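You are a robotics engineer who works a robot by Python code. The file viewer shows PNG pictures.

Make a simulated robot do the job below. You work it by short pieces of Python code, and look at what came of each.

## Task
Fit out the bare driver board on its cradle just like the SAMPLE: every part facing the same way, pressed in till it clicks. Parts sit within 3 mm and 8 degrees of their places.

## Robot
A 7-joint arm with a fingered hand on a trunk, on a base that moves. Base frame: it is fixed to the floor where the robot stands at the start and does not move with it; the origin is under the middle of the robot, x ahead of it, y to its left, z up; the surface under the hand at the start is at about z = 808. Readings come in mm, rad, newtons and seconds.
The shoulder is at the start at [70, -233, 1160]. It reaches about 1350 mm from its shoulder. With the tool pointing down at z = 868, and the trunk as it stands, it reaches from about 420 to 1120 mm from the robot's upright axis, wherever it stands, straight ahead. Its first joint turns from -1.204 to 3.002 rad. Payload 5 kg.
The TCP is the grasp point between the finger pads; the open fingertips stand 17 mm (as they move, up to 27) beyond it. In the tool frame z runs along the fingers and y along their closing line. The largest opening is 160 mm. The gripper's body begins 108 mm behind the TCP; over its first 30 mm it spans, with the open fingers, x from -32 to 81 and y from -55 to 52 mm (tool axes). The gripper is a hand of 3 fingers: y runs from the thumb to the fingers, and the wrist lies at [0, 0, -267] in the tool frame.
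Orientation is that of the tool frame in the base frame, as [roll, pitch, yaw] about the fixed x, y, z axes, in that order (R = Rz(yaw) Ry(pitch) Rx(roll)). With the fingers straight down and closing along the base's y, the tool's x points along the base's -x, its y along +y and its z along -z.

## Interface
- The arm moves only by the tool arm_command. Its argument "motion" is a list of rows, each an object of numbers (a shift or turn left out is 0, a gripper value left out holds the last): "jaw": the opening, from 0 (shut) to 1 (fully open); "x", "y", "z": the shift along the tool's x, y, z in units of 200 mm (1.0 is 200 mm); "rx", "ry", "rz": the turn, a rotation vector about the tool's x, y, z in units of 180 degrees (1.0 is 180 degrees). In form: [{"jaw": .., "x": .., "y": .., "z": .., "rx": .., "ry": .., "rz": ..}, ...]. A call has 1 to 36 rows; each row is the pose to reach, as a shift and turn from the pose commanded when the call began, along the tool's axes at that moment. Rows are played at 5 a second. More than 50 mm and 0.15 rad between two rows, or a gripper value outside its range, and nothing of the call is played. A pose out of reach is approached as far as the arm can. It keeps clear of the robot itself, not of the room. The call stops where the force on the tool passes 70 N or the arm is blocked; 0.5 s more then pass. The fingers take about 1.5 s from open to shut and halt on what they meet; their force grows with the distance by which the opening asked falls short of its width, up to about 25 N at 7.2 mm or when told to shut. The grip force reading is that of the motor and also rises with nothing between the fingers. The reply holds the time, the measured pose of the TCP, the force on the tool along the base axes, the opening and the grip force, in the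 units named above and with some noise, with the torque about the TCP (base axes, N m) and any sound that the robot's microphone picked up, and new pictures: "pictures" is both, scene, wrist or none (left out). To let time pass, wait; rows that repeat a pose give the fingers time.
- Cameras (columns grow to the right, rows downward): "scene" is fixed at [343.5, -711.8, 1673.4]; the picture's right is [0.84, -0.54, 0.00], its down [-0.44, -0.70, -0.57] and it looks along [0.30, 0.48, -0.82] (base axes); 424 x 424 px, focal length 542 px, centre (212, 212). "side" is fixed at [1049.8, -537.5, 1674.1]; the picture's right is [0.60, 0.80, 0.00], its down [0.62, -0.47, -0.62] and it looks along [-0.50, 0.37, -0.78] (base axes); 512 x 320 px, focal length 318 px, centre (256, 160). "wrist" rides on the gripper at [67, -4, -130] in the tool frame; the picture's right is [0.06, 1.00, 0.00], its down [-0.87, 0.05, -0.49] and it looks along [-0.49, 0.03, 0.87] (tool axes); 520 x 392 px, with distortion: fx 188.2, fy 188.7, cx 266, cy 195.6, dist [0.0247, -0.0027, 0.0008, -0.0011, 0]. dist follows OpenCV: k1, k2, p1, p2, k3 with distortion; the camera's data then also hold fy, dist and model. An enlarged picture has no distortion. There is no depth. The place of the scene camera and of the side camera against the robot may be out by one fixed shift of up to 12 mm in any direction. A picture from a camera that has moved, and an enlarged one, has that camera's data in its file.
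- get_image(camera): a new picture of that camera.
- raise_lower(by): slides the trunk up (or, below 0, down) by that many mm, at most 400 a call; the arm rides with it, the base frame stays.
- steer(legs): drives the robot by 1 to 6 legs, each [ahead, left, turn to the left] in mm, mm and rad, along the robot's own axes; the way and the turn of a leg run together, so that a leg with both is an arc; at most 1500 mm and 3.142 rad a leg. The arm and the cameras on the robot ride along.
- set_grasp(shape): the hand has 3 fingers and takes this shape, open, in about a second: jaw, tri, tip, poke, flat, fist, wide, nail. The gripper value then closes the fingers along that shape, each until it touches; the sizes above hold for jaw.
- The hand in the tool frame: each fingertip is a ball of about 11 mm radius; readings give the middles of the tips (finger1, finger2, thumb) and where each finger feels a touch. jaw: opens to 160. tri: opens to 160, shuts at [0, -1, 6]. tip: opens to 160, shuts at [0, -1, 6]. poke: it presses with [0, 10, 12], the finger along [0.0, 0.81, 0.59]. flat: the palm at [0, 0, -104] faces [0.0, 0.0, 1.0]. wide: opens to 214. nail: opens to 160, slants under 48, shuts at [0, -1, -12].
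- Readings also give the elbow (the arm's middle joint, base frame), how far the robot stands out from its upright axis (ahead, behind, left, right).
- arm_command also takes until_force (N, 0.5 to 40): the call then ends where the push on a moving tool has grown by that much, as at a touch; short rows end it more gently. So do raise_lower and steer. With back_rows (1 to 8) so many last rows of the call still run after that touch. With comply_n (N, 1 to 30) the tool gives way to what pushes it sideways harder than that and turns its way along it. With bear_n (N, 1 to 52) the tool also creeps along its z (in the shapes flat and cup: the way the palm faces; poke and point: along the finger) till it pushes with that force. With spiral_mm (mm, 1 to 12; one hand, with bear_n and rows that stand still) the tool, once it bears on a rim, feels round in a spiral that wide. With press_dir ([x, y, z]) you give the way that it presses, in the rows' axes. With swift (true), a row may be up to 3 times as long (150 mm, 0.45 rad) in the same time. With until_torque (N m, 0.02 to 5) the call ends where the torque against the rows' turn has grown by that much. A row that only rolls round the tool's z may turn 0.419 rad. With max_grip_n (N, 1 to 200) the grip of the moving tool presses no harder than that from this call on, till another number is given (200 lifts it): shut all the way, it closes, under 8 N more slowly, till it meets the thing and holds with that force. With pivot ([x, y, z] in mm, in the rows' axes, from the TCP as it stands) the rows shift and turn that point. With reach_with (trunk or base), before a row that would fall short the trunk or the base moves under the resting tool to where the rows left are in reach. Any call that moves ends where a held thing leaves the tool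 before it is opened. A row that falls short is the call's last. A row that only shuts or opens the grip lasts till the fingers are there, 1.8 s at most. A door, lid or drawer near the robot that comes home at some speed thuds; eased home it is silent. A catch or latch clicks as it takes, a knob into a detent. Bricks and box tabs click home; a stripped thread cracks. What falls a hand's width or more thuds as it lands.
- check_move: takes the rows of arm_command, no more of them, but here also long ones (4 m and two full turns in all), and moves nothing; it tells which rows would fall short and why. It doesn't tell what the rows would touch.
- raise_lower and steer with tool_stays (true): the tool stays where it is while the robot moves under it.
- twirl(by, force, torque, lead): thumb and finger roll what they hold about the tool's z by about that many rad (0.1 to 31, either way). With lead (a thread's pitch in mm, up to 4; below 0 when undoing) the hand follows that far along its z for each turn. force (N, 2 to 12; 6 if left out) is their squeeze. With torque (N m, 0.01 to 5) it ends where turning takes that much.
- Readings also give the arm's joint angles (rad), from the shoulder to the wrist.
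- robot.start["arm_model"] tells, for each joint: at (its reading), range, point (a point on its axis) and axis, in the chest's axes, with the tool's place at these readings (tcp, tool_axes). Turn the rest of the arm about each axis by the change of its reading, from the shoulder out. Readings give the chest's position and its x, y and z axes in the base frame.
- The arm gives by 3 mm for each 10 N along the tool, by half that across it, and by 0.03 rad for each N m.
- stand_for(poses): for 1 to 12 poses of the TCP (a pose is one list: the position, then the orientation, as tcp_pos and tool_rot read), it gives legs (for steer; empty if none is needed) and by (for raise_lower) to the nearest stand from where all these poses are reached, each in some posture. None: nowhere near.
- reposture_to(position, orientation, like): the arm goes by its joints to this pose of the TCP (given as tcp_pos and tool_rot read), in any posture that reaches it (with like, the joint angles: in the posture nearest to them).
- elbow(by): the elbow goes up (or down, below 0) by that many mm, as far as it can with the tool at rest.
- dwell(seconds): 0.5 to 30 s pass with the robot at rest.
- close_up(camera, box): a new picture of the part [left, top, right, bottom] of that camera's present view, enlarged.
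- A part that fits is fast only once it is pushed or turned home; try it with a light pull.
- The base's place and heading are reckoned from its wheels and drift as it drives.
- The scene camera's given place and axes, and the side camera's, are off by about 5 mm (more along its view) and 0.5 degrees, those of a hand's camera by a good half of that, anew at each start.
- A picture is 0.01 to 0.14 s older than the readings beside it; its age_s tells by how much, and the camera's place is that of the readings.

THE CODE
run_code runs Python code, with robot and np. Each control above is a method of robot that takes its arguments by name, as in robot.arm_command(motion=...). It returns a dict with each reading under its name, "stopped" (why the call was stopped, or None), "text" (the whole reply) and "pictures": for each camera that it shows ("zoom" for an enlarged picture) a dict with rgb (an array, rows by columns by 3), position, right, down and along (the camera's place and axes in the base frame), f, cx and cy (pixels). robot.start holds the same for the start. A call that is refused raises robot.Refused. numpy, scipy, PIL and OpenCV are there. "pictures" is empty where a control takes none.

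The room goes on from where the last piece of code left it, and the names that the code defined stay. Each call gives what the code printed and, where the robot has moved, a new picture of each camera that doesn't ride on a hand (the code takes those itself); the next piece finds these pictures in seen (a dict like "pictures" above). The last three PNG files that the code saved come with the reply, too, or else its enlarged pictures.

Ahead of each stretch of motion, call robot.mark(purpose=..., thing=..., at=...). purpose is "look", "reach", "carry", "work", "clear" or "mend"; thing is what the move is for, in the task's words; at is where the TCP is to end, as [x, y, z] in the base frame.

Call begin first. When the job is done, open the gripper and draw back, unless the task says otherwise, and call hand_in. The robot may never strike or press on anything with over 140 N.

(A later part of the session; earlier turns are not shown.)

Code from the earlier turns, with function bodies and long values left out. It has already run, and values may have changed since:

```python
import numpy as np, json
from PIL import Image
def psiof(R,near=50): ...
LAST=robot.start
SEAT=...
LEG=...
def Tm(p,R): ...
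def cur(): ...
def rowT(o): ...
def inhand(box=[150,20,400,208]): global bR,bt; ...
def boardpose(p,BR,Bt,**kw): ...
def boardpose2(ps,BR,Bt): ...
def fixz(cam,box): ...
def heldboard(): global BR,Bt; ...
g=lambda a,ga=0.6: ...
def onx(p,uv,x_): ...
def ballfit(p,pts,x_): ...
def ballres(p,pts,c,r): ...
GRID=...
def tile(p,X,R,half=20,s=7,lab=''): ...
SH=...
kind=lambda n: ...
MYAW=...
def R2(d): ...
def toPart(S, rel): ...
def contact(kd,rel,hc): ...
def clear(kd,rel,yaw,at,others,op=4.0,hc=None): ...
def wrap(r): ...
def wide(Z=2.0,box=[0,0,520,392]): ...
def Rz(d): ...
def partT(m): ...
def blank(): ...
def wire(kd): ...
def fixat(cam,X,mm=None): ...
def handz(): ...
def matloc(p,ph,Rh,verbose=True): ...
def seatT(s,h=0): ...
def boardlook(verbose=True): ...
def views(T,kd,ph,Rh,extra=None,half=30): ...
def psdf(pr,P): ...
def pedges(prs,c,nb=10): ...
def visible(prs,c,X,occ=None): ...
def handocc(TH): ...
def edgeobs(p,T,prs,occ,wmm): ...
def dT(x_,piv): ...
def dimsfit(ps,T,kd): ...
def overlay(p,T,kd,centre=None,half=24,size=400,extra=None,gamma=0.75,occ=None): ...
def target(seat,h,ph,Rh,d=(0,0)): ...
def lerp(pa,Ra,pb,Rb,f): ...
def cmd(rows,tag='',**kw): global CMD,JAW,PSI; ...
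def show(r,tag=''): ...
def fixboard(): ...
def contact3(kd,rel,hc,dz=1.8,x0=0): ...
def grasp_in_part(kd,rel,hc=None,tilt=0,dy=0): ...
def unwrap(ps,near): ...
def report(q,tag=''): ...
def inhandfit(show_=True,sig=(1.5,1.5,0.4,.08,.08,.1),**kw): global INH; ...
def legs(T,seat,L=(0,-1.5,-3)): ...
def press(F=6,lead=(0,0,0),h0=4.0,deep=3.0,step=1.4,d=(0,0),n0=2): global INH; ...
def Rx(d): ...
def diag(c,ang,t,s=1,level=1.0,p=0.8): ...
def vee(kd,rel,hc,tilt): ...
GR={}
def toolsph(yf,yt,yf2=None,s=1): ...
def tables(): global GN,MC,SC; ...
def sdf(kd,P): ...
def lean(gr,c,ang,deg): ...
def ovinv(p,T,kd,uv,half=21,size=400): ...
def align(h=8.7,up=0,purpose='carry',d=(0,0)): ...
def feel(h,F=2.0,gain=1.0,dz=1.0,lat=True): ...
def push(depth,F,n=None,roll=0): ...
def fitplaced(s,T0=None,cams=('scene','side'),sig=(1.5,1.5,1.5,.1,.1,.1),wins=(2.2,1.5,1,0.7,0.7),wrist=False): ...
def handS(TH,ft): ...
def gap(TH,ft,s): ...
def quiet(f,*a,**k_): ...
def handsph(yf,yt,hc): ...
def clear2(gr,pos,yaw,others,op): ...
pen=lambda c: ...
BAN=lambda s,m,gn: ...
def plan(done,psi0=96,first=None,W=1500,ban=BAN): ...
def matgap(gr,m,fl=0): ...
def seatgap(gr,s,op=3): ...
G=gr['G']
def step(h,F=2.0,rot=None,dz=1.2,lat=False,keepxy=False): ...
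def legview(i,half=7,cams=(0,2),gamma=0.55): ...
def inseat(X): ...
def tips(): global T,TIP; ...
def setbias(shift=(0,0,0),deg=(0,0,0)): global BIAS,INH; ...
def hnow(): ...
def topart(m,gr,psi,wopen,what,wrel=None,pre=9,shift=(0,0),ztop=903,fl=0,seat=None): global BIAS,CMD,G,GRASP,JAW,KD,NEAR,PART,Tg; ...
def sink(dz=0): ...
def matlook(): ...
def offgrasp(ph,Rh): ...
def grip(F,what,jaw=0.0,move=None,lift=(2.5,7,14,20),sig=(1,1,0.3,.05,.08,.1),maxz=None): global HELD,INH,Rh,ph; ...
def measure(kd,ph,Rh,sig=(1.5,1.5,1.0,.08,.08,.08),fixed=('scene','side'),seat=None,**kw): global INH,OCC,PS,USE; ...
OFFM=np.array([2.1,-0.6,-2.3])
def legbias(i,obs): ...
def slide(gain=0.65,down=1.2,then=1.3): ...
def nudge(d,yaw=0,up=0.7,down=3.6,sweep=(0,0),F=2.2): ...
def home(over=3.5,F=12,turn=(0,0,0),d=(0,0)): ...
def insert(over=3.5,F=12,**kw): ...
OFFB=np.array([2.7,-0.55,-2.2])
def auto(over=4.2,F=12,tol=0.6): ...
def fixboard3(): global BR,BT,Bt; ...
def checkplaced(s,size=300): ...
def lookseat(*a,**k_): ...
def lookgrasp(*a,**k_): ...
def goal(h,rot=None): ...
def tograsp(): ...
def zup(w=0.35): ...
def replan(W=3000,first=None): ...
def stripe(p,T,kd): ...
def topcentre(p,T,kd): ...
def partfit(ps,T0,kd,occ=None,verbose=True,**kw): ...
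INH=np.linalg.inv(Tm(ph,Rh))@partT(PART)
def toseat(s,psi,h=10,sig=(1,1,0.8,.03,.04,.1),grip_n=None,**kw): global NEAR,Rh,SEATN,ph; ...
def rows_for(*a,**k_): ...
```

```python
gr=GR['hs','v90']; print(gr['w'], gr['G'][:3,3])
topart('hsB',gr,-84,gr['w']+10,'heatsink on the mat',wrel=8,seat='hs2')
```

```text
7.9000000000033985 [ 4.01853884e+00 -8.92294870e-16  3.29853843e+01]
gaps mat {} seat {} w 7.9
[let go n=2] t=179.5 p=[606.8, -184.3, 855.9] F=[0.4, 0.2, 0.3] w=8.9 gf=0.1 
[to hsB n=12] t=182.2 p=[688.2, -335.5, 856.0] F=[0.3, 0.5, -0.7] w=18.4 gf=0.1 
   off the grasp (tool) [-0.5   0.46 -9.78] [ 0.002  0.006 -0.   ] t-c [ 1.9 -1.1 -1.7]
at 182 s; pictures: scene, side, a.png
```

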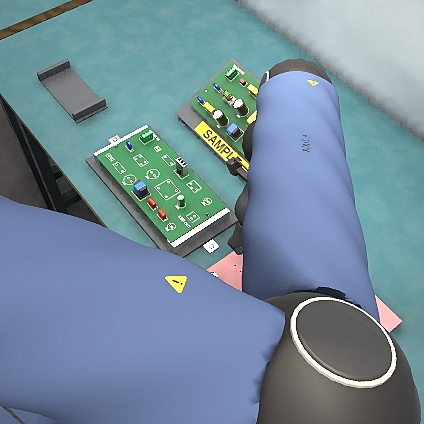

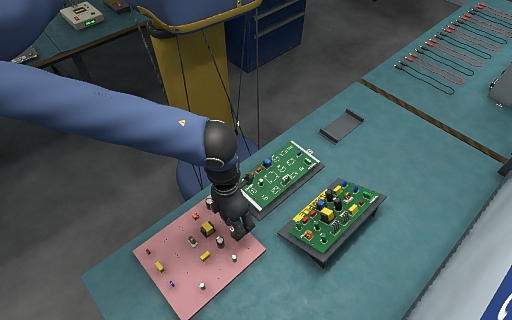

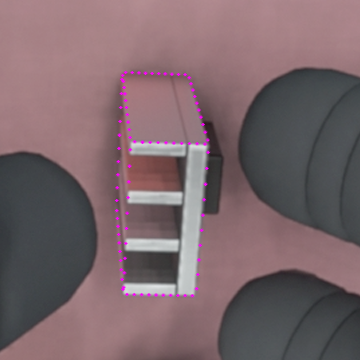

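```python
sink(); checkplaced('sm2'); im1=Image.open('a.png').copy(); checkplaced('trafoB'); im2=Image.open('a.png').copy(); im1.save('b.png')
```

```text
[sink n=3] t=183.1 p=[687.7, -337.0, 846.3] F=[-0.6, -0.1, -0.8] w=18.4 gf=0.0 
   off the grasp (tool) [-0.34  0.66  0.  ] [-0.001  0.006 -0.001] t-c [ 2.7 -1.2 -2. ]
   placed sm2: off [ 0.  -0.4 -0.3] deg [-1.2 -0.2 -0.5] | board ([29, 27], array([ 0.68, -0.34,  0.17]), 0.03)
   placed trafoB: off [ 0.  0. -0.] deg [ 0.3 -0.1 -1.3] | board ([29, 27], array([ 0.68, -0.34,  0.17]), 0.03)
at 183 s; pictures: scene, side, a.png, b.png
```

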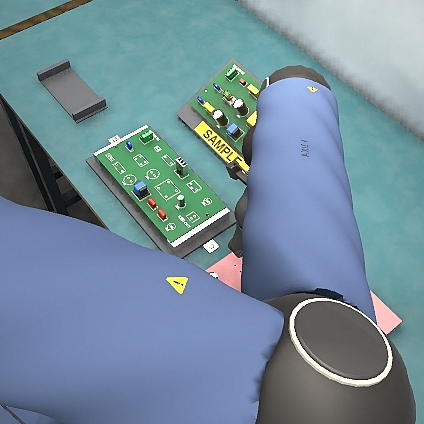

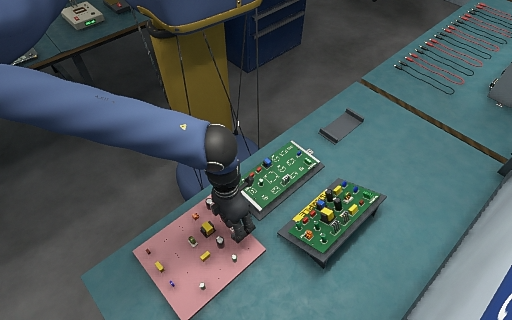

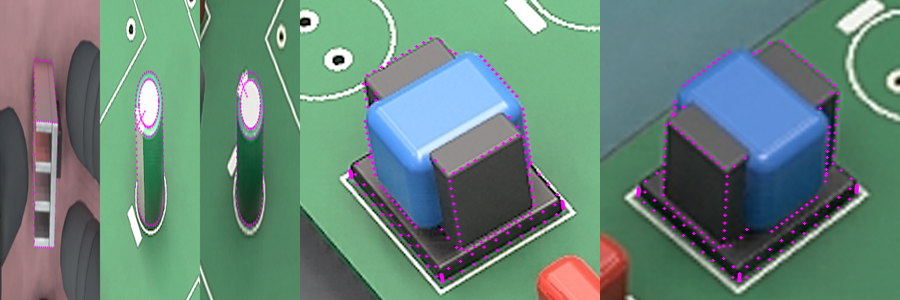

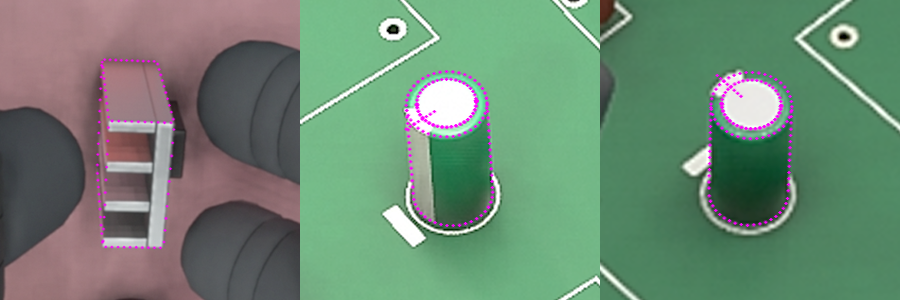

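```python
grip(15,'heatsink')
```

```text
[close n=1] t=184.2 p=[687.7, -337.0, 846.2] F=[1.4, 0.4, -0.5] w=7.2 gf=14.7 mean force: [-0.05, 0.08, 0.25] | touch: [[12.1, 6.0, 5.3], [-11.7, 5.0, 5.4], [-0.6, -4.6, 4.9]]
   off the grasp (tool) [-0.47  0.58  0.97] [-0.002  0.006 -0.001] t-c [ 2.7 -1.3 -3. ]
   fit [65] med 0.11 shift [-0.16  0.47 -0.01] turn [0.5 0.1 0.1]
[lift n=4] t=185.4 p=[688.5, -336.9, 866.8] F=[-0.3, 0.1, -0.2] w=7.4 gf=14.8 touch: [[11.7, 5.7, 4.8], [-11.8, 6.3, 4.7], [-0.9, -4.5, 5.2]]
   fit [50] med 0.12 shift [-0.5   0.08  0.05] turn [-0.4  0.3  0.7]
   tips [[14.7, 12.6, 6.1], [-15.1, 12.9, 5.5], [0.6, -14.5, 3.8]]
at 185 s; pictures: scene, side, a.png
```

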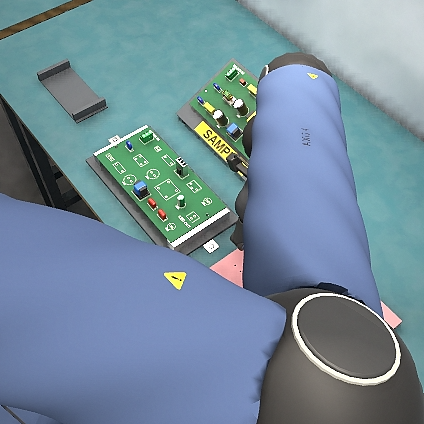

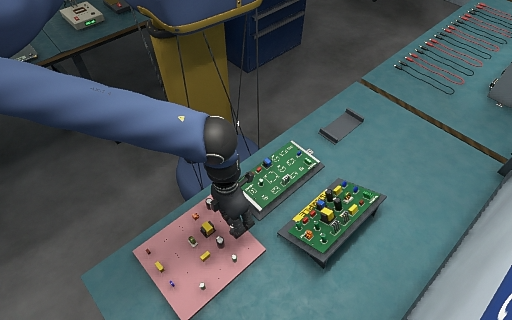

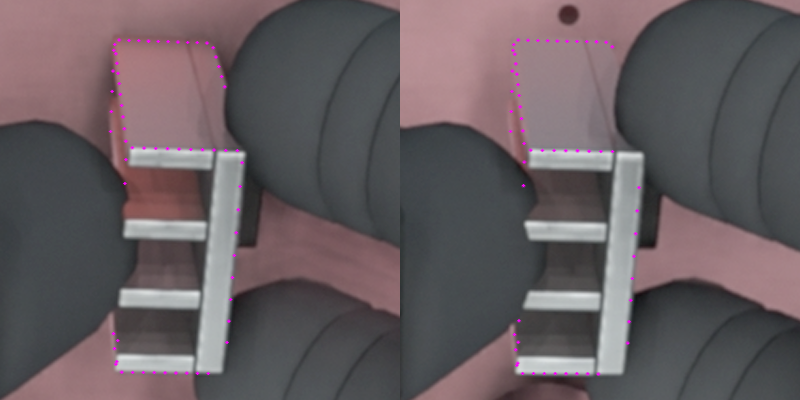

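```python
toseat('hs2',96)
```

```text
[carry n=28] t=191.3 p=[657.0, -155.0, 875.0] F=[0.2, 0.2, -0.7] w=7.4 gf=14.8 touch: [[12.8, 5.8, 4.8], [-11.8, 6.8, 4.6], [-1.3, -5.5, 5.2]]
   board ([18, 9], array([ 0.69, -0.33,  0.17]), 0.03)
   fit [61, 52, 54] med 0.08 shift [ 0.14 -0.29  0.76] turn [-0.3 -0.9 -0.7]
   base [ 0.95 -0.62 10.65] deg [-0.4 -0.8 -0.8] | tips off [[1.2, -0.7], [0.9, -0.7], [1.0, -0.6]] | balls [26.2 26.8 26.3] | t-c [ 3.2 -0.6 -2.3]
at 191 s; pictures: scene, side, a.png
```

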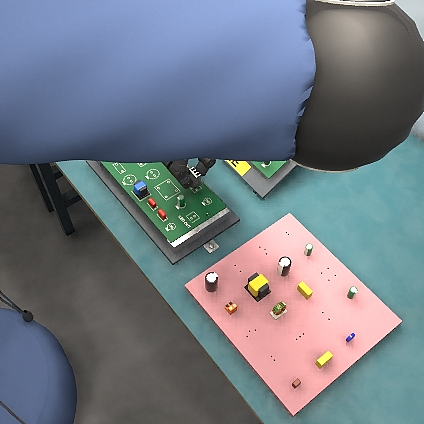

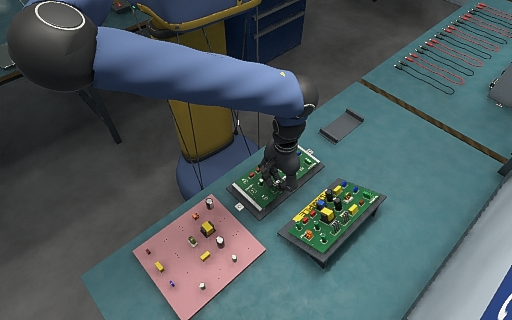

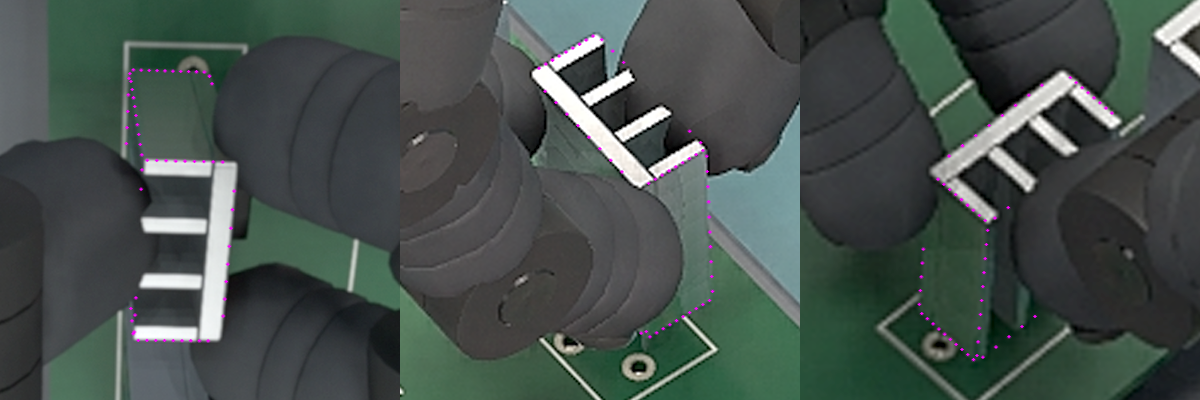

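```python
ok=auto(over=3.2,F=12)
```

```text
[step n=3] t=192.3 p=[656.9, -154.7, 870.5] F=[0.0, 0.8, -0.5] w=7.4 gf=14.9 touch: [[12.4, 6.7, 4.9], [-12.5, 5.7, 4.3], [-1.3, -5.0, 5.3]]
   fit [61, 52, 56] med 0.07 shift [-0.07  0.06 -0.23] turn [-0.   0.2  0.1]
   base [0.81 0.55 7.99] deg [-0.3 -0.8 -0.7] | tips off [[1.0, 0.5], [0.8, 0.5], [0.9, 0.6]] | balls [26.4 27.  26.6] | t-c [ 3.7 -0.  -1.8]
[step n=4] t=193.4 p=[655.1, -156.1, 867.0] F=[-0.3, 0.9, -0.7] w=7.4 gf=14.7 touch: [[12.8, 5.3, 4.9], [-12.2, 6.3, 4.6], [-0.9, -4.7, 4.7]]
   fit [61, 53, 57] med 0.08 shift [0.05 0.03 0.05] turn [ 0.  -0.3 -0.1]
   base [0.36 0.   3.92] deg [-0.3 -1.1 -0.8] | tips off [[0.6, -0.0], [0.4, -0.0], [0.5, 0.0]] | balls [26.4 27.  26.4] | t-c [ 3.3 -0.4 -2.6]
[press n=6] t=194.8 p=[656.2, -155.6, 863.3] F=[1.2, 0.1, 8.9] w=7.9 gf=15.3 touch: [[11.7, 5.7, 5.3], [-11.7, 6.0, 5.3], [-1.1, -6.2, 5.5]] | heard: snap
   SNAPPED
at 195 s; pictures: scene, side, a.png, z.png
```

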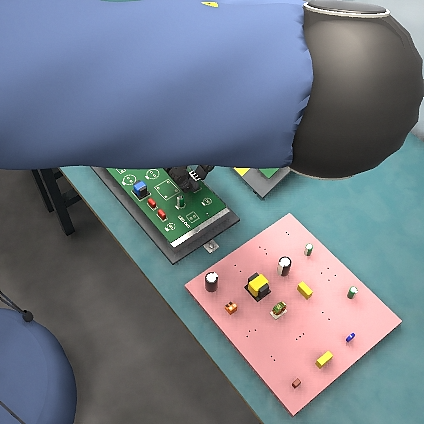

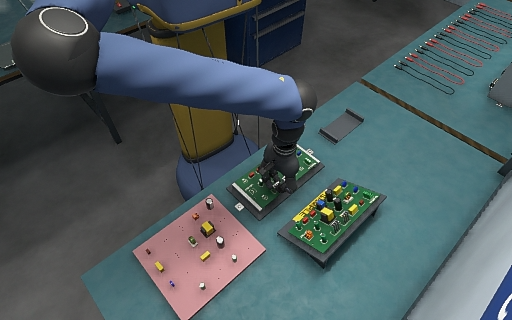

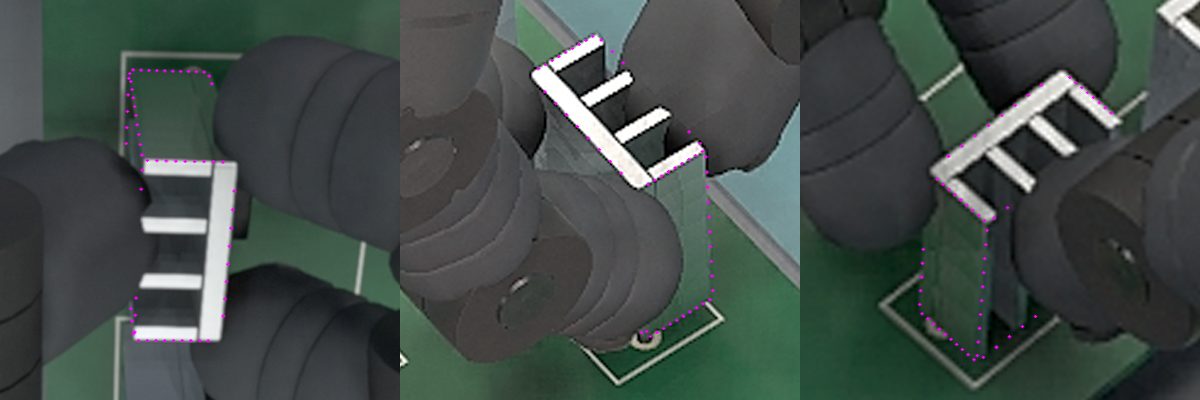

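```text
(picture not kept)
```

```python
print(SH['fuse'], LEG['fuse'], GRID['fuse'], MYAW['fuse'], SEAT['fuse'])
gr=GR['fuse','d0_1']; print(gr)
print([k for k in GR if k[0]=='fuse'])
ims=[overlay(fixat(c,partT('fuse')[:3,3]+[0,0,8]),partT('fuse'),'fuse',half=20,size=400) for c in('scene','side')]
Image.fromarray(np.hstack(ims)).save('a.png')
```

```text
[('b', -4, 4, -6, 6, 13)] [(0, 3.5), (0, -3.5)] (-90, -108, 13) 90 (44, 68)
{'G': array([[ 0.53571429,  0.84439932,  0.        , -4.15011772],
       [ 0.84439932, -0.53571429,  0.        , -6.78835201],
       [ 0.        ,  0.        , -1.        , 19.05464286],
       [ 0.        ,  0.        ,  0.        ,  1.        ]]), 'yf': np.float64(10.97159041753689), 'yt': np.float64(-12.671590417536889), 'diag': 1, 'w': np.float64(1.3431808350737775), 'rel': np.float64(237.60763451415698)}
[('fuse', 'd0_1'), ('fuse', 'd180_1'), ('fuse', 'd0_-1'), ('fuse', 'd180_-1'), ('fuse', 'v90'), ('fuse', 'v-90'), ('fuse', 'd90_1'), ('fuse', 'd270_1'), ('fuse', 'd90_-1'), ('fuse', 'd270_-1')]
at 195 s; pictures: a.png
```

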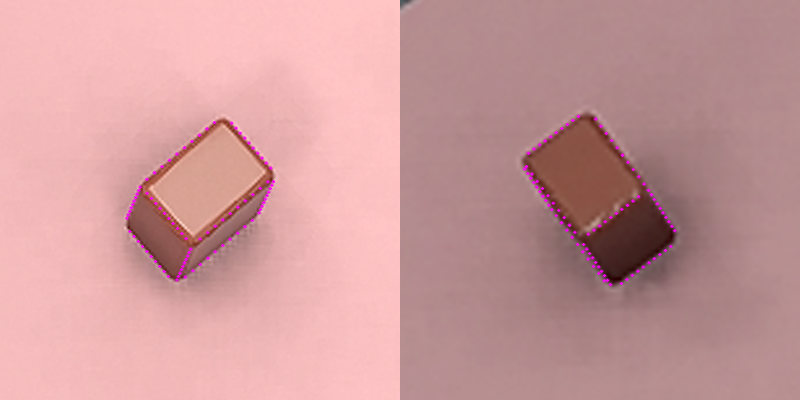

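```python
for ang in (0,180):
  for s in (1,-1):
    gr=diag((0,0,14.3),ang,8,s,level=0)
    ps=psiof((seatT('fuse')@gr['G'])[:3,:3],96)
    out=[]
    for fl in (0,180):
        Tp=partT('fuse')@Tm([0,0,0],Rz(fl))@gr['G']; out.append((fl,round(psiof(Tp[:3,:3],96)),matgap(gr,'fuse',fl)))
    print(ang,s,'place',round(ps),seatgap(gr,'fuse'),out,gr['G'][:3,3].round(1))
print(LAST['joints'] if 'joints' in LAST else LAST.keys()); print([ (j['range']) for j in robot.start['arm_model']['joints']] if 'joints' in robot.start['arm_model'] else robot.start['arm_model'].keys())
```

```text
0 1 place 244 {} [(0, -26, {'yelA': 5.1}), (180, 154, {})] [-4.1 -6.8 19.5]
0 -1 place -52 {'green': -10.8} [(0, 38, {}), (180, 218, {'yelA': 5.1})] [-4.1  6.8 19.5]
180 1 place 64 {'green': -10.8} [(0, 154, {}), (180, -26, {'yelA': 5.1})] [ 4.1  6.8 19.5]
180 -1 place 128 {} [(0, 218, {'yelA': 5.1}), (180, 38, {})] [ 4.1 -6.8 19.5]
dict_keys(['stopped', 'text', 'time_s', 'tcp_pos', 'tool_rot', 'ft_force', 'wrist_torque', 'grip_width', 'finger_force', 'shape', 'fingertips', 'touch', 'joint angles', 'elbow', "joints allow a turn about the tool's z of", 'trunk travel left (down, up)', 'robot x, y, heading', 'stands out', 'chest position', 'chest axes', 'heard', 'pictures'])
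dict_keys(['at', 'range', 'point', 'axis', 'slides', 'tcp', 'tool_axes'])
at 195 s; pictures: none, as the robot has not moved
```

```python
gr=diag((0,0,14.3),180,8,-1,level=0)
topart('fuse',gr,38,gr['w']+10,'brown fuse on the mat',wrel=15,fl=180,seat='fuse')
```

```text
gaps mat {} seat {} w 1.5
[let go n=2] t=195.9 p=[654.6, -153.9, 861.2] F=[0.4, -0.3, 0.3] w=14.1 gf=0.1 
[to fuse n=16] t=199.5 p=[589.2, -566.7, 840.0] F=[-0.2, 0.5, 0.4] w=11.7 gf=0.2 
   off the grasp (tool) [-0.24  0.54 -6.91] [-0.003  0.001 -0.001] t-c [ 2.  -0.  -4.3]
at 200 s; pictures: scene, side, a.png
```

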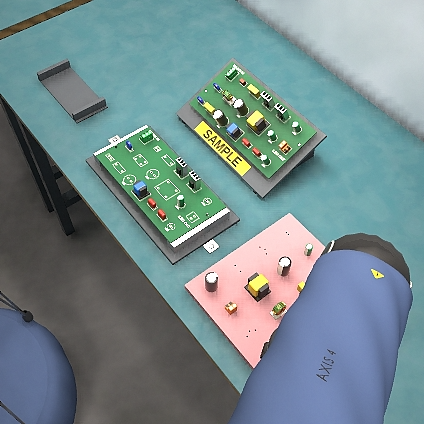

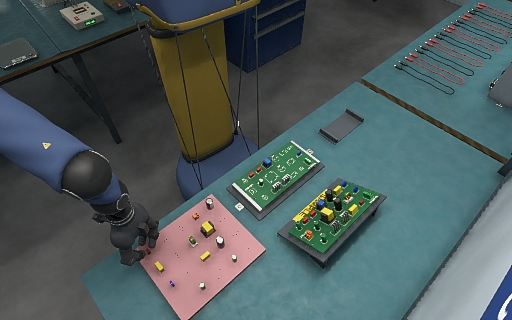

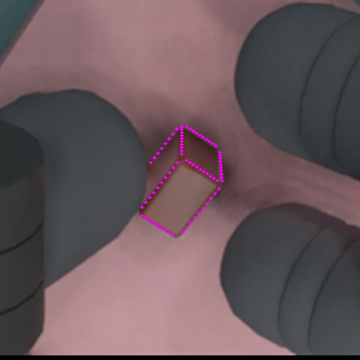

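```python
zsave=OFFB[2]; OFFM[2]=-3.8; sink(); checkplaced('hs2'); print(OFFM,OFFB)
```

```text
[sink n=3] t=200.5 p=[590.1, -568.4, 833.6] F=[-0.2, -0.3, 0.7] w=11.7 gf=0.0 
   off the grasp (tool) [-1.08  0.4  -0.09] [-0.003 -0.001 -0.002] t-c [ 2.6  0.8 -3.9]
   placed hs2: off [ 0.  -0.1 -0.3] deg [-0.4 -0.  -1.5] | board ([26, 26], array([ 0.3 , -0.19,  0.14]), 0.03)
[ 2.1        -0.6        -3.30127248] [ 2.7        -0.55       -3.30127248]
at 201 s; pictures: scene, side, a.png
```

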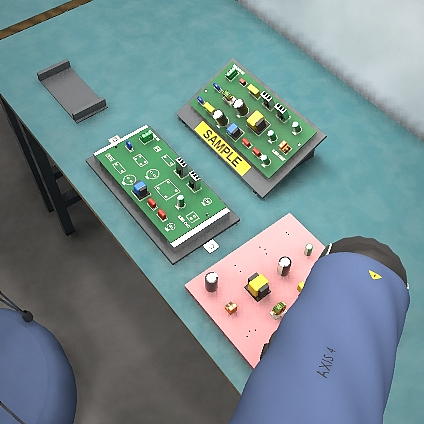

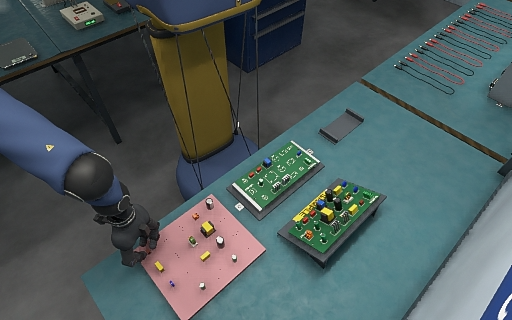

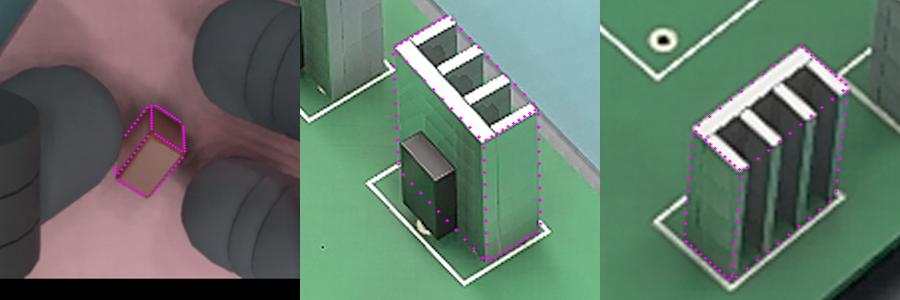

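```python
grip(4.5,'brown fuse',move=(0.8,-0.3,0),maxz=1.2)
```

```text
[close* n=2] t=201.9 p=[590.2, -568.8, 833.7] F=[-0.9, 0.1, 0.4] w=0.0 gf=4.5 touch: [-, [-10.4, 3.8, 5.5], [-6.0, -3.4, 6.1]]
   off the grasp (tool) [-0.79 -0.06  0.06] [-0.002  0.    -0.002] t-c [ 3.1  0.9 -4. ]
   fit [33] med 0.15 shift [-0.81  0.46  0.02] turn [-0.6  0.  -0.7]
[lift n=4] t=203.2 p=[589.1, -569.4, 852.7] F=[-0.3, -0.5, 0.8] w=0.0 gf=4.4 touch: [-, [-9.5, 3.9, 6.9], [-5.9, -3.3, 7.2]]
   fit [32] med 0.09 shift [-0.09 -0.08 -0.02] turn [-0.5 -0.6 -0.5]
   tips [[14.9, 5.6, 5.1], [-16.1, 11.1, 6.8], [0.2, -10.9, 4.3]]
at 203 s; pictures: scene, side, a.png
```

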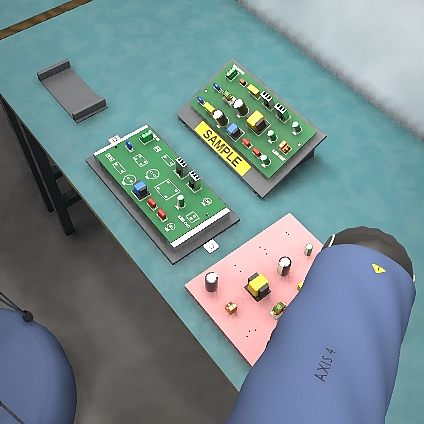

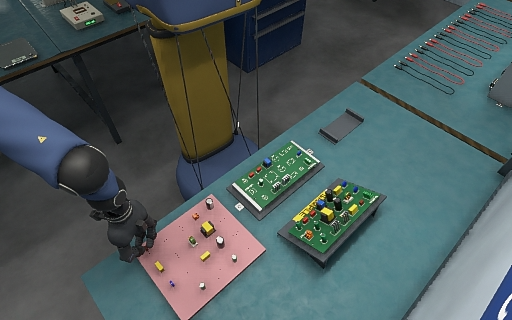

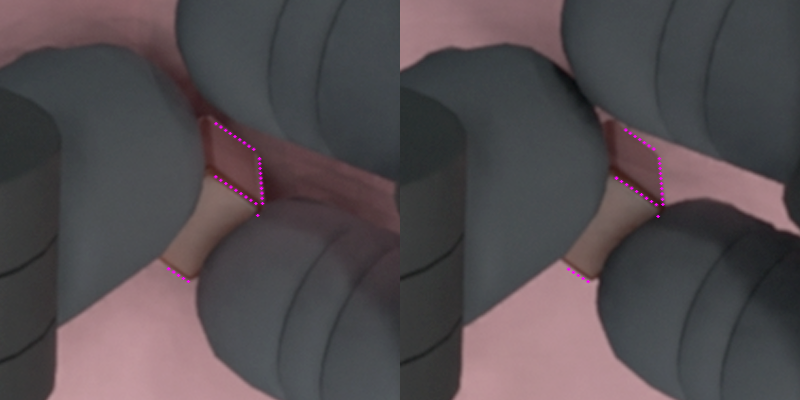

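```python
OFFB[2]=OFFM[2]=-2.5
toseat('fuse',128)
```

```text
[carry n=19] t=207.4 p=[645.7, -39.3, 860.9] F=[-0.3, -0.1, -0.9] w=0.0 gf=4.4 touch: [-, [-10.2, 3.9, 6.9], [-5.6, -3.6, 7.1]]
   board ([24, 17], array([ 0.3 , -0.17,  0.13]), 0.03)
   fit [28, 16] med 0.18 shift [ 0.15 -0.11 -0.59] turn [-0.4 -0.6  0.3]
   base [0.98 0.64 8.45] deg [-0.2 -0.8  0.3] | tips off [[1.1, 0.6], [1.1, 0.6]] | balls [14.2 13.5 15.4] | t-c [ 3.3  0.3 -3.5]
at 207 s; pictures: scene, side, a.png
```

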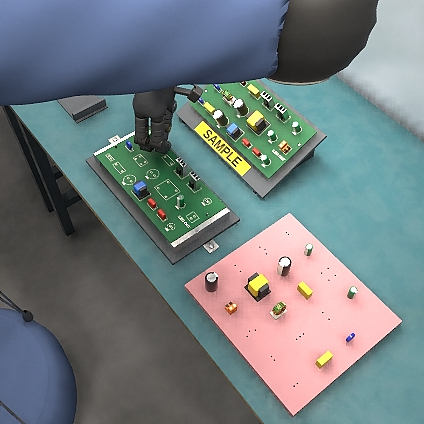

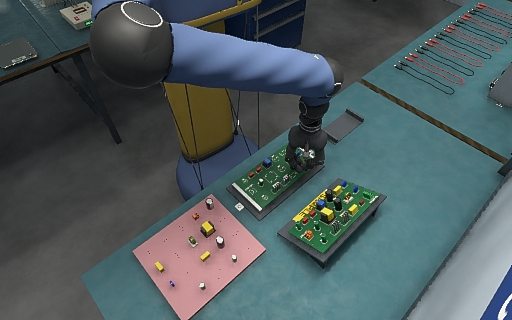

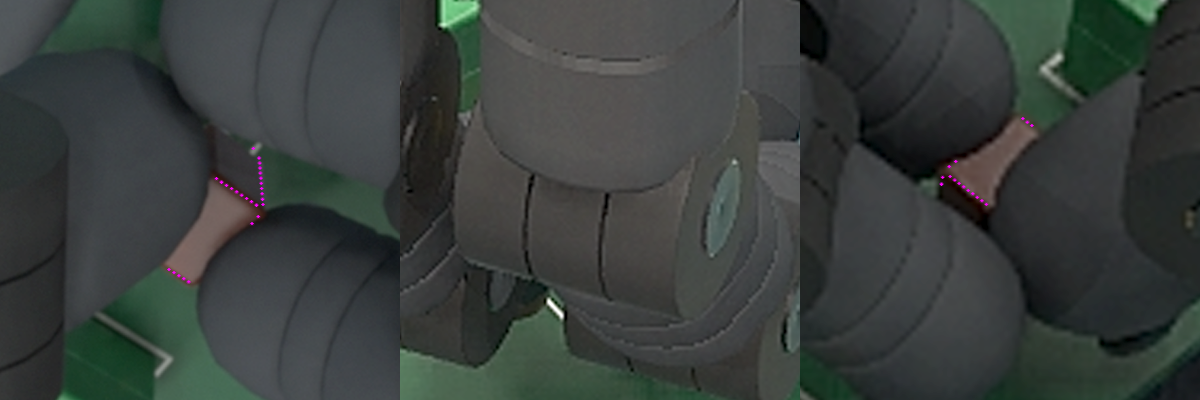

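```python
ok=auto(over=4.0,F=12)
```

```text
[step n=2] t=207.9 p=[645.4, -39.2, 860.8] F=[0.0, 0.6, 0.1] w=0.0 gf=4.3 touch: [-, [-8.9, 4.6, 6.9], [-6.4, -2.9, 6.9]]
   fit [27, 15] med 0.1 shift [-0.13  0.2  -0.09] turn [-0.3 -0.3  0. ]
   base [1.01 0.48 8.24] deg [-0.4 -1.1  0.3] | tips off [[1.1, 0.4], [1.2, 0.4]] | balls [14.1 13.7 15.4] | t-c [ 4.   0.1 -2.4]
[step n=4] t=209.0 p=[643.7, -40.1, 856.3] F=[0.2, -0.1, -0.2] w=0.0 gf=4.2 touch: [-, [-9.8, 3.8, 6.7], [-5.7, -3.6, 6.1]]
   fit [26, 16] med 0.16 shift [-0.22  0.05 -0.05] turn [-0.8  0.5  0.2]
   base [-0.44 -0.02  4.93] deg [-1.3 -0.6  0.5] | tips off [[-0.4, -0.2], [-0.3, -0.2]] | balls [13.9 13.6 15.5] | t-c [ 3.1 -0.2 -2.2]
[press n=7] t=210.6 p=[643.6, -40.4, 849.8] F=[1.7, 0.2, 8.4] w=0.0 gf=4.7 touch: [-, [-10.1, 4.0, 6.2], [-0.1, -6.9, 11.6]] | heard: snap
   SNAPPED
at 211 s; pictures: scene, side, a.png, z.png
```

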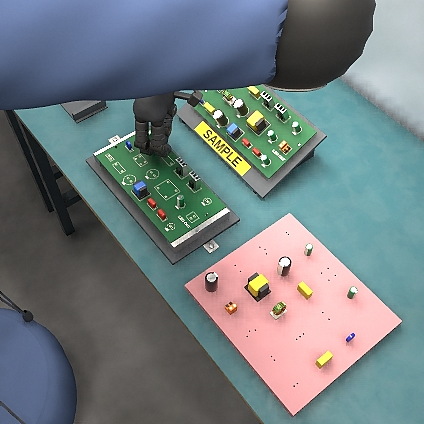

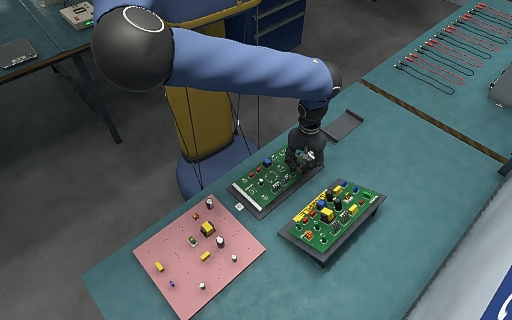

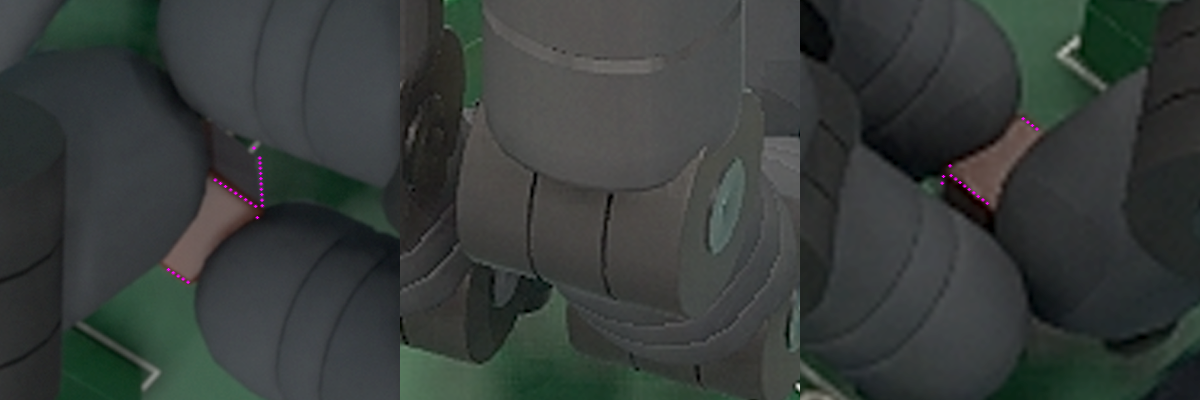

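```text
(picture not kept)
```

```python
gr=GR['trafoY','v180']; print(gr['w'],gr['G'][:3,3],SH['trafoY'])
topart('trafoY',gr,186,gr['w']+9,'yellow transformer on the mat',wrel=9,seat='trafoY')
```

```text
29.550000000002168 [1.32800329e-16 1.08439698e+00 3.09963450e+01] [('b', -16, 16, -18, 18, 3.5), ('b', -9.5, 9.5, -17, 17, 30), ('b', -15, 15, -10.5, 10.5, 31.3)]
gaps mat {'toroid': 5.6} seat {'sm2': 4.8} w 29.6
[let go n=2] t=211.8 p=[642.4, -38.9, 851.9] F=[-0.4, 0.3, 1.3] w=8.1 gf=0.1 touch: [-, -, [6.2, -16.8, 18.8]]
[to trafoY n=15] t=215.3 p=[640.1, -395.0, 853.7] F=[-0.3, 0.0, -0.5] w=38.3 gf=0.0 
   off the grasp (tool) [ 1.03  0.62 -8.98] [ 0.003  0.003 -0.   ] t-c [ 3.2 -0.8 -2.5]
at 215 s; pictures: scene, side, a.png
```

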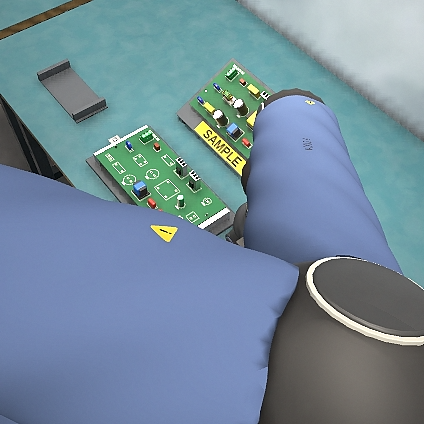

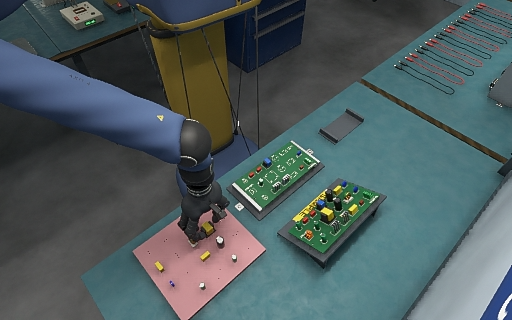

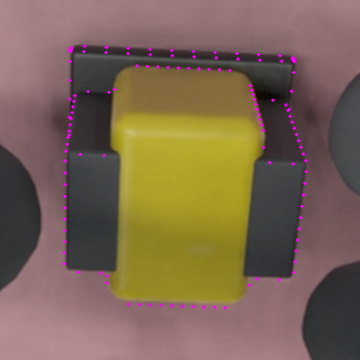

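```python
sink(); checkplaced('fuse')
```

```text
[sink n=3] t=216.3 p=[639.4, -392.6, 843.4] F=[0.4, 0.2, 0.4] w=38.3 gf=0.0 
   off the grasp (tool) [ 0.27 -0.75  1.51] [ 0.003  0.002 -0.   ] t-c [ 3. -0. -4.]
   placed fuse: off [ 0.1 -0.  -0.3] deg [-0.4 -0.5 -3.2] | board ([22, 24], array([ 0.11, -0.02,  0.19]), 0.03)
at 216 s; pictures: scene, side, a.png
```

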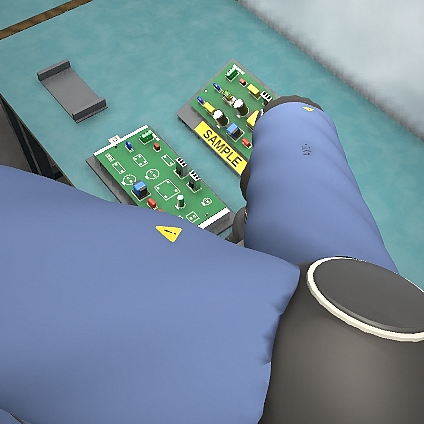

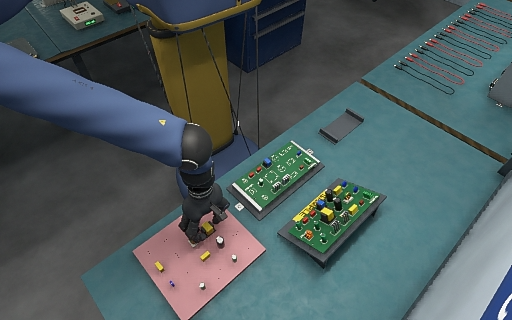

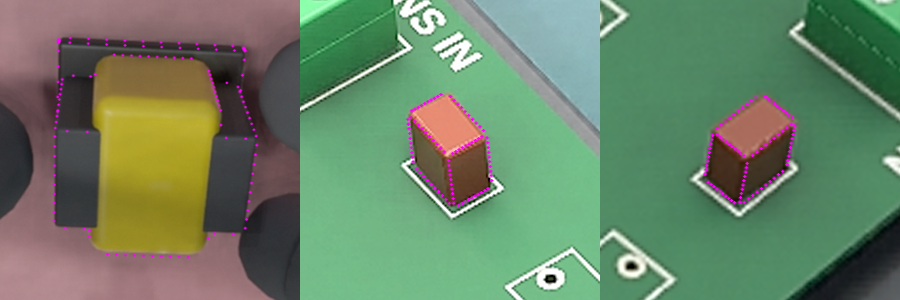

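```python
grip(12,'yellow transformer')
g2=dict(GRASP); g2['G']=np.linalg.inv(INH); print(seatgap(g2,'trafoY'), seatgap(g2,'trafoY',op=4))
```

```text
[close n=1] t=217.6 p=[639.4, -392.6, 843.4] F=[0.5, -0.3, 0.2] w=29.6 gf=9.0 mean force: [-0.05, -0.22, -0.14] | touch: [[8.7, 17.7, 5.8], [-9.4, 18.1, 6.4], [-0.3, -15.8, 5.1]]
   off the grasp (tool) [ 0.95 -0.8   1.4 ] [ 0.003  0.003 -0.   ] t-c [ 3.7  0.1 -3.9]
   fit [98] med 0.15 shift [ 0.17  0.68 -0.05] turn [-0.2  0.8 -0.7]
[lift n=4] t=219.1 p=[637.3, -393.9, 864.4] F=[0.5, 0.1, -1.0] w=27.9 gf=11.6 touch: [[8.8, 17.5, 6.4], [-10.7, 17.6, 6.2], [-0.6, -16.0, 4.1]]
   fit [100] med 0.12 shift [ 0.63 -0.28 -0.11] turn [ 0.3  2.6 -0.6]
   tips [[14.6, 23.7, 6.8], [-14.4, 24.8, 5.8], [0.5, -25.4, 5.0]]
{'sm2': 3.4} {'sm2': 2.9}
at 219 s; pictures: scene, side, a.png
```

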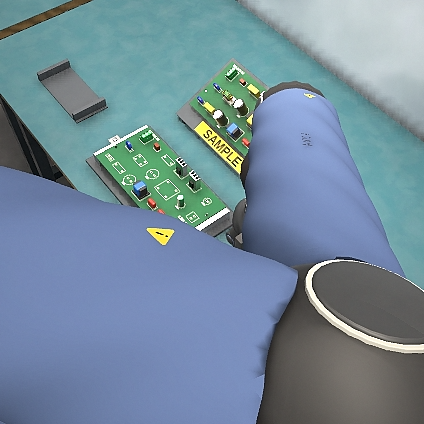

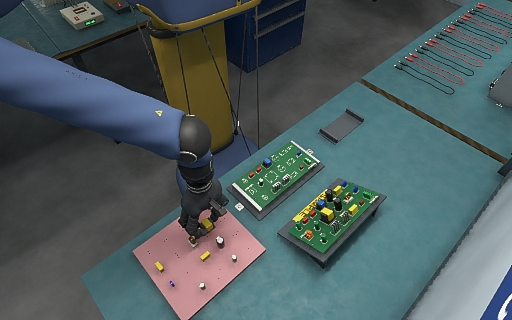

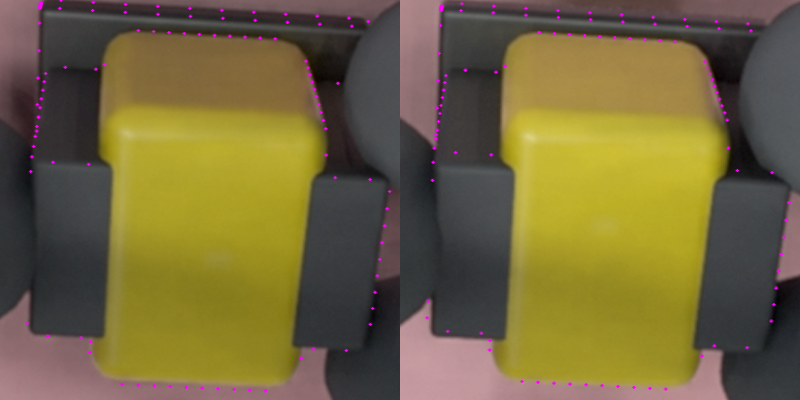

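```python
INH=np.linalg.inv(G@Tm([0.95,-0.8,1.4],np.eye(3)))
ims=[inhandfit(sig=(1.0,1.0,0.2,.01,.01,.05),wins=(1.0,0.7,0.6))]
Image.fromarray(np.hstack(ims)).save('a.png')
g2=dict(GRASP); g2['G']=np.linalg.inv(INH); print(seatgap(g2,'trafoY',op=0),seatgap(g2,'trafoY'), seatgap(g2,'trafoY',op=4))
```

```text
fit [93] med 0.13 shift [ 0.14  0.26 -0.04] turn [-0.2  0.2 -0.7]
{'sm2': 4.9} {'sm2': 3.5} {'sm2': 2.9}
at 219 s; pictures: a.png
```

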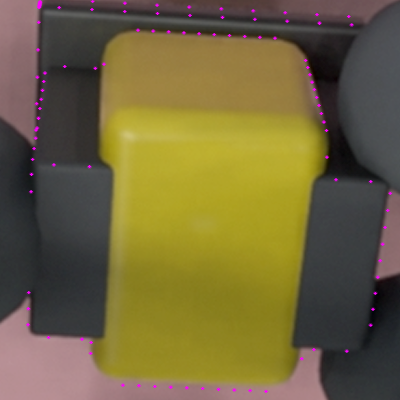

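```python
OFFB[2]=OFFM[2]=-2.8
toseat('trafoY',186,sig=(1,1,0.6,.015,.015,.05))
```

```text
[carry n=12] t=222.0 p=[604.6, -131.8, 872.2] F=[-0.7, 1.2, -1.0] w=27.9 gf=11.8 touch: [[9.0, 17.0, 5.8], [-11.4, 18.7, 5.8], [0.3, -16.8, 4.4]]
   board ([15, 15], array([ 0.1 , -0.01,  0.2 ]), 0.03)
   fit [104, 71, 74] med 0.16 shift [0.11 0.12 0.27] turn [ 0.1 -0.2 -1.1]
   base [-0.03  1.47 10.19] deg [ 0.4 -0.5 -1. ] | tips off [[0.2, 1.3], [-0.2, 1.3], [0.3, 1.7], [-0.2, 1.7]] | balls [23.4 24.4 23.5] | t-c [ 2.2  0.6 -2.9]
at 222 s; pictures: scene, side, a.png
```

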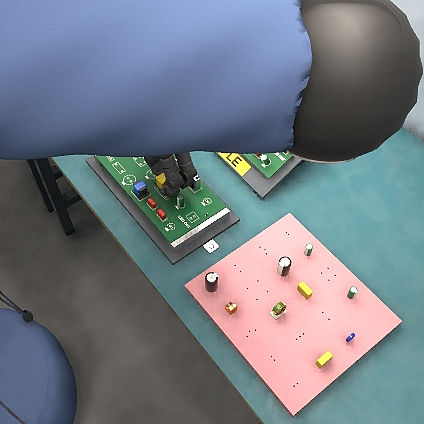

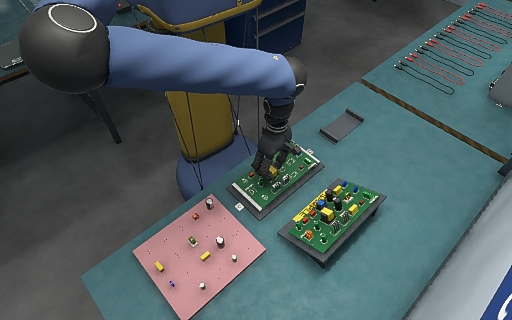

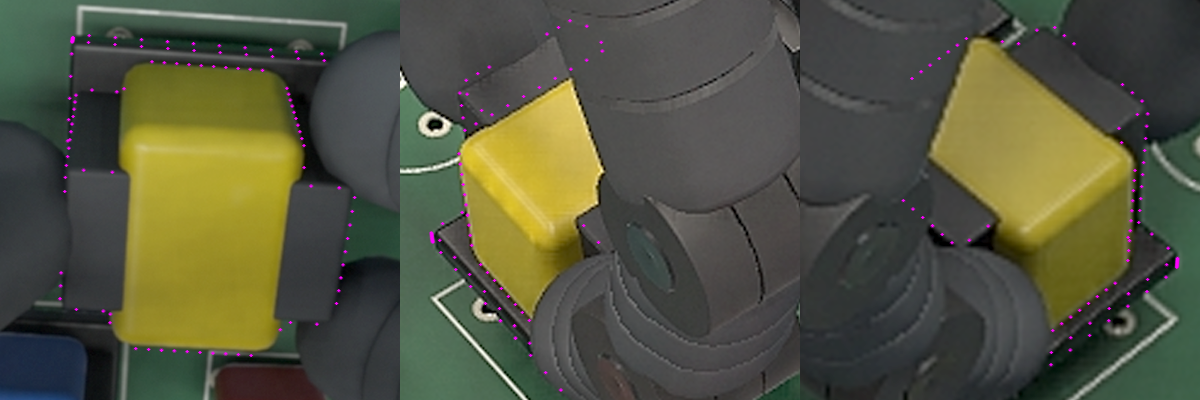

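```python
step(7.8); print(LEG['trafoY'])
```

```text
[step n=3] t=223.1 p=[605.6, -133.9, 868.9] F=[0.6, 0.5, -0.2] w=27.9 gf=11.7 touch: [[9.4, 17.8, 6.2], [-10.9, 18.0, 5.9], [0.0, -16.4, 5.4]]
   fit [104, 71, 72] med 0.17 shift [-0.07  0.01 -0.09] turn [ 0.2 -0.   0.1]
   base [-0.1   0.08  7.79] deg [ 0.3 -0.1 -0.1] | tips off [[-0.1, 0.1], [-0.1, 0.1], [-0.1, 0.1], [-0.1, 0.1]] | balls [23.5 24.6 23.5] | t-c [ 2.8  0.  -2.8]
[(12, 13), (12, -13), (-12, 13), (-12, -13)]
at 223 s; pictures: scene, side, a.png
```

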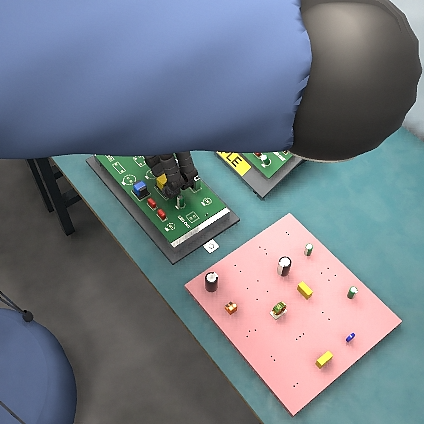

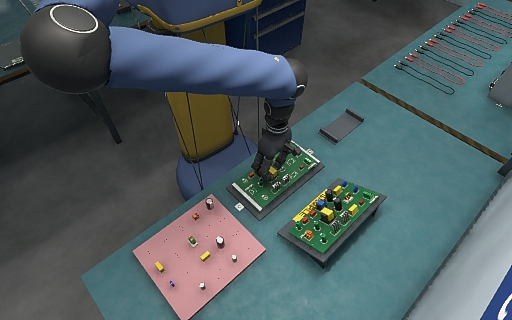

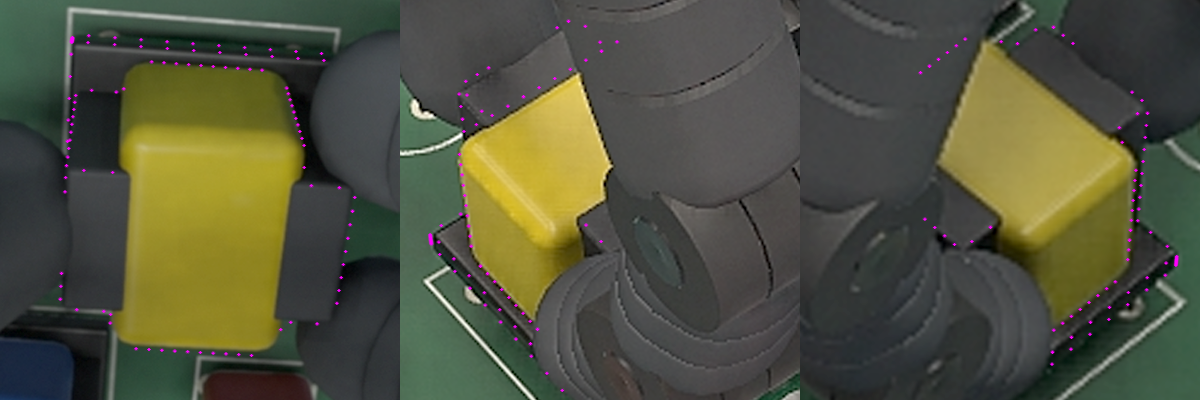

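```python
ok=insert(3.2,12,keepxy=True)
```

```text
[step n=3] t=224.2 p=[605.5, -133.3, 865.8] F=[-0.2, 0.5, -1.3] w=27.6 gf=12.5 touch: [[8.9, 18.1, 6.3], [-11.9, 18.2, 5.6], [-0.1, -15.3, 4.7]]
   fit [102, 72, 72] med 0.17 shift [ 0.05 -0.06  0.14] turn [-0.   0.5  0. ]
   base [0.05 0.26 4.73] deg [ 0.2  0.3 -0.1] | tips off [[0.0, 0.3], [-0.0, 0.3], [0.0, 0.3], [-0.0, 0.3]] | balls [23.5 24.3 23.4] | t-c [ 3.   0.3 -2.7]
[press n=6] t=225.7 p=[605.3, -132.6, 861.5] F=[-1.6, -1.0, 8.6] w=27.5 gf=12.1 touch: [[7.2, 18.8, 5.2], [-11.6, 17.9, 6.1], [0.0, -16.2, 5.5]] | heard: snap
   SNAPPED
at 226 s; pictures: scene, side, a.png, z.png
```

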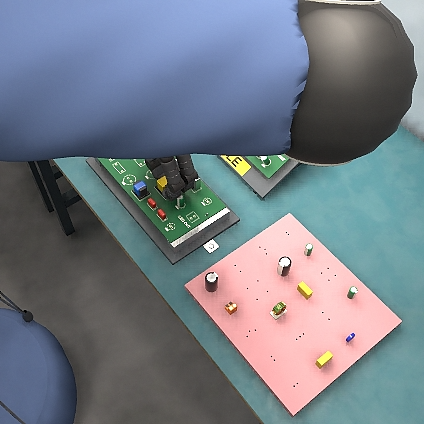

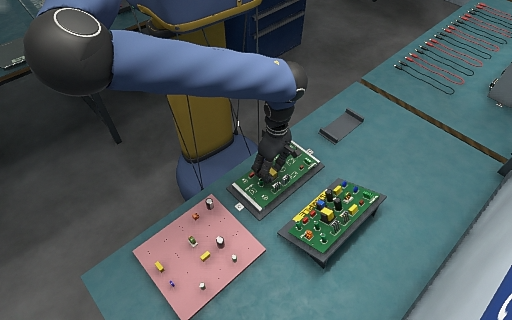

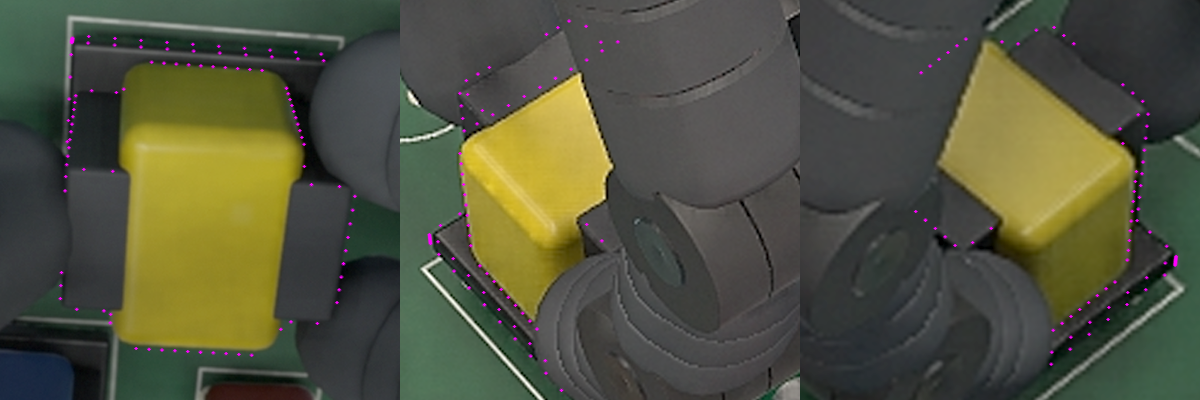

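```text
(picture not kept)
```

```python
gr=GR['yel','v90']; print(gr['w'],gr['G'][:3,3],SH['yel'],LEG['yel1'])
topart('yelA',gr,186,gr['w']+10,'yellow film capacitor on the mat',wrel=35,seat='yel1')
```

```text
8.05000000000339 [ 2.86716324e-01 -6.36638129e-17  2.19942893e+01] [('b', -5.5, 5.5, -13, 13, 20)] [(0, 11), (0, -11)]
gaps mat {} seat {} w 8.1
[let go n=2] t=226.7 p=[606.6, -133.3, 860.2] F=[0.1, -0.7, 0.2] w=34.7 gf=0.0 
[to yelA n=16] t=230.2 p=[655.2, -556.4, 844.0] F=[0.0, 0.4, -0.3] w=18.2 gf=0.0 
   off the grasp (tool) [ 0.25  0.83 -7.96] [-0.001  0.002  0.003] t-c [ 2.4 -1.1 -3.8]
at 230 s; pictures: scene, side, a.png
```

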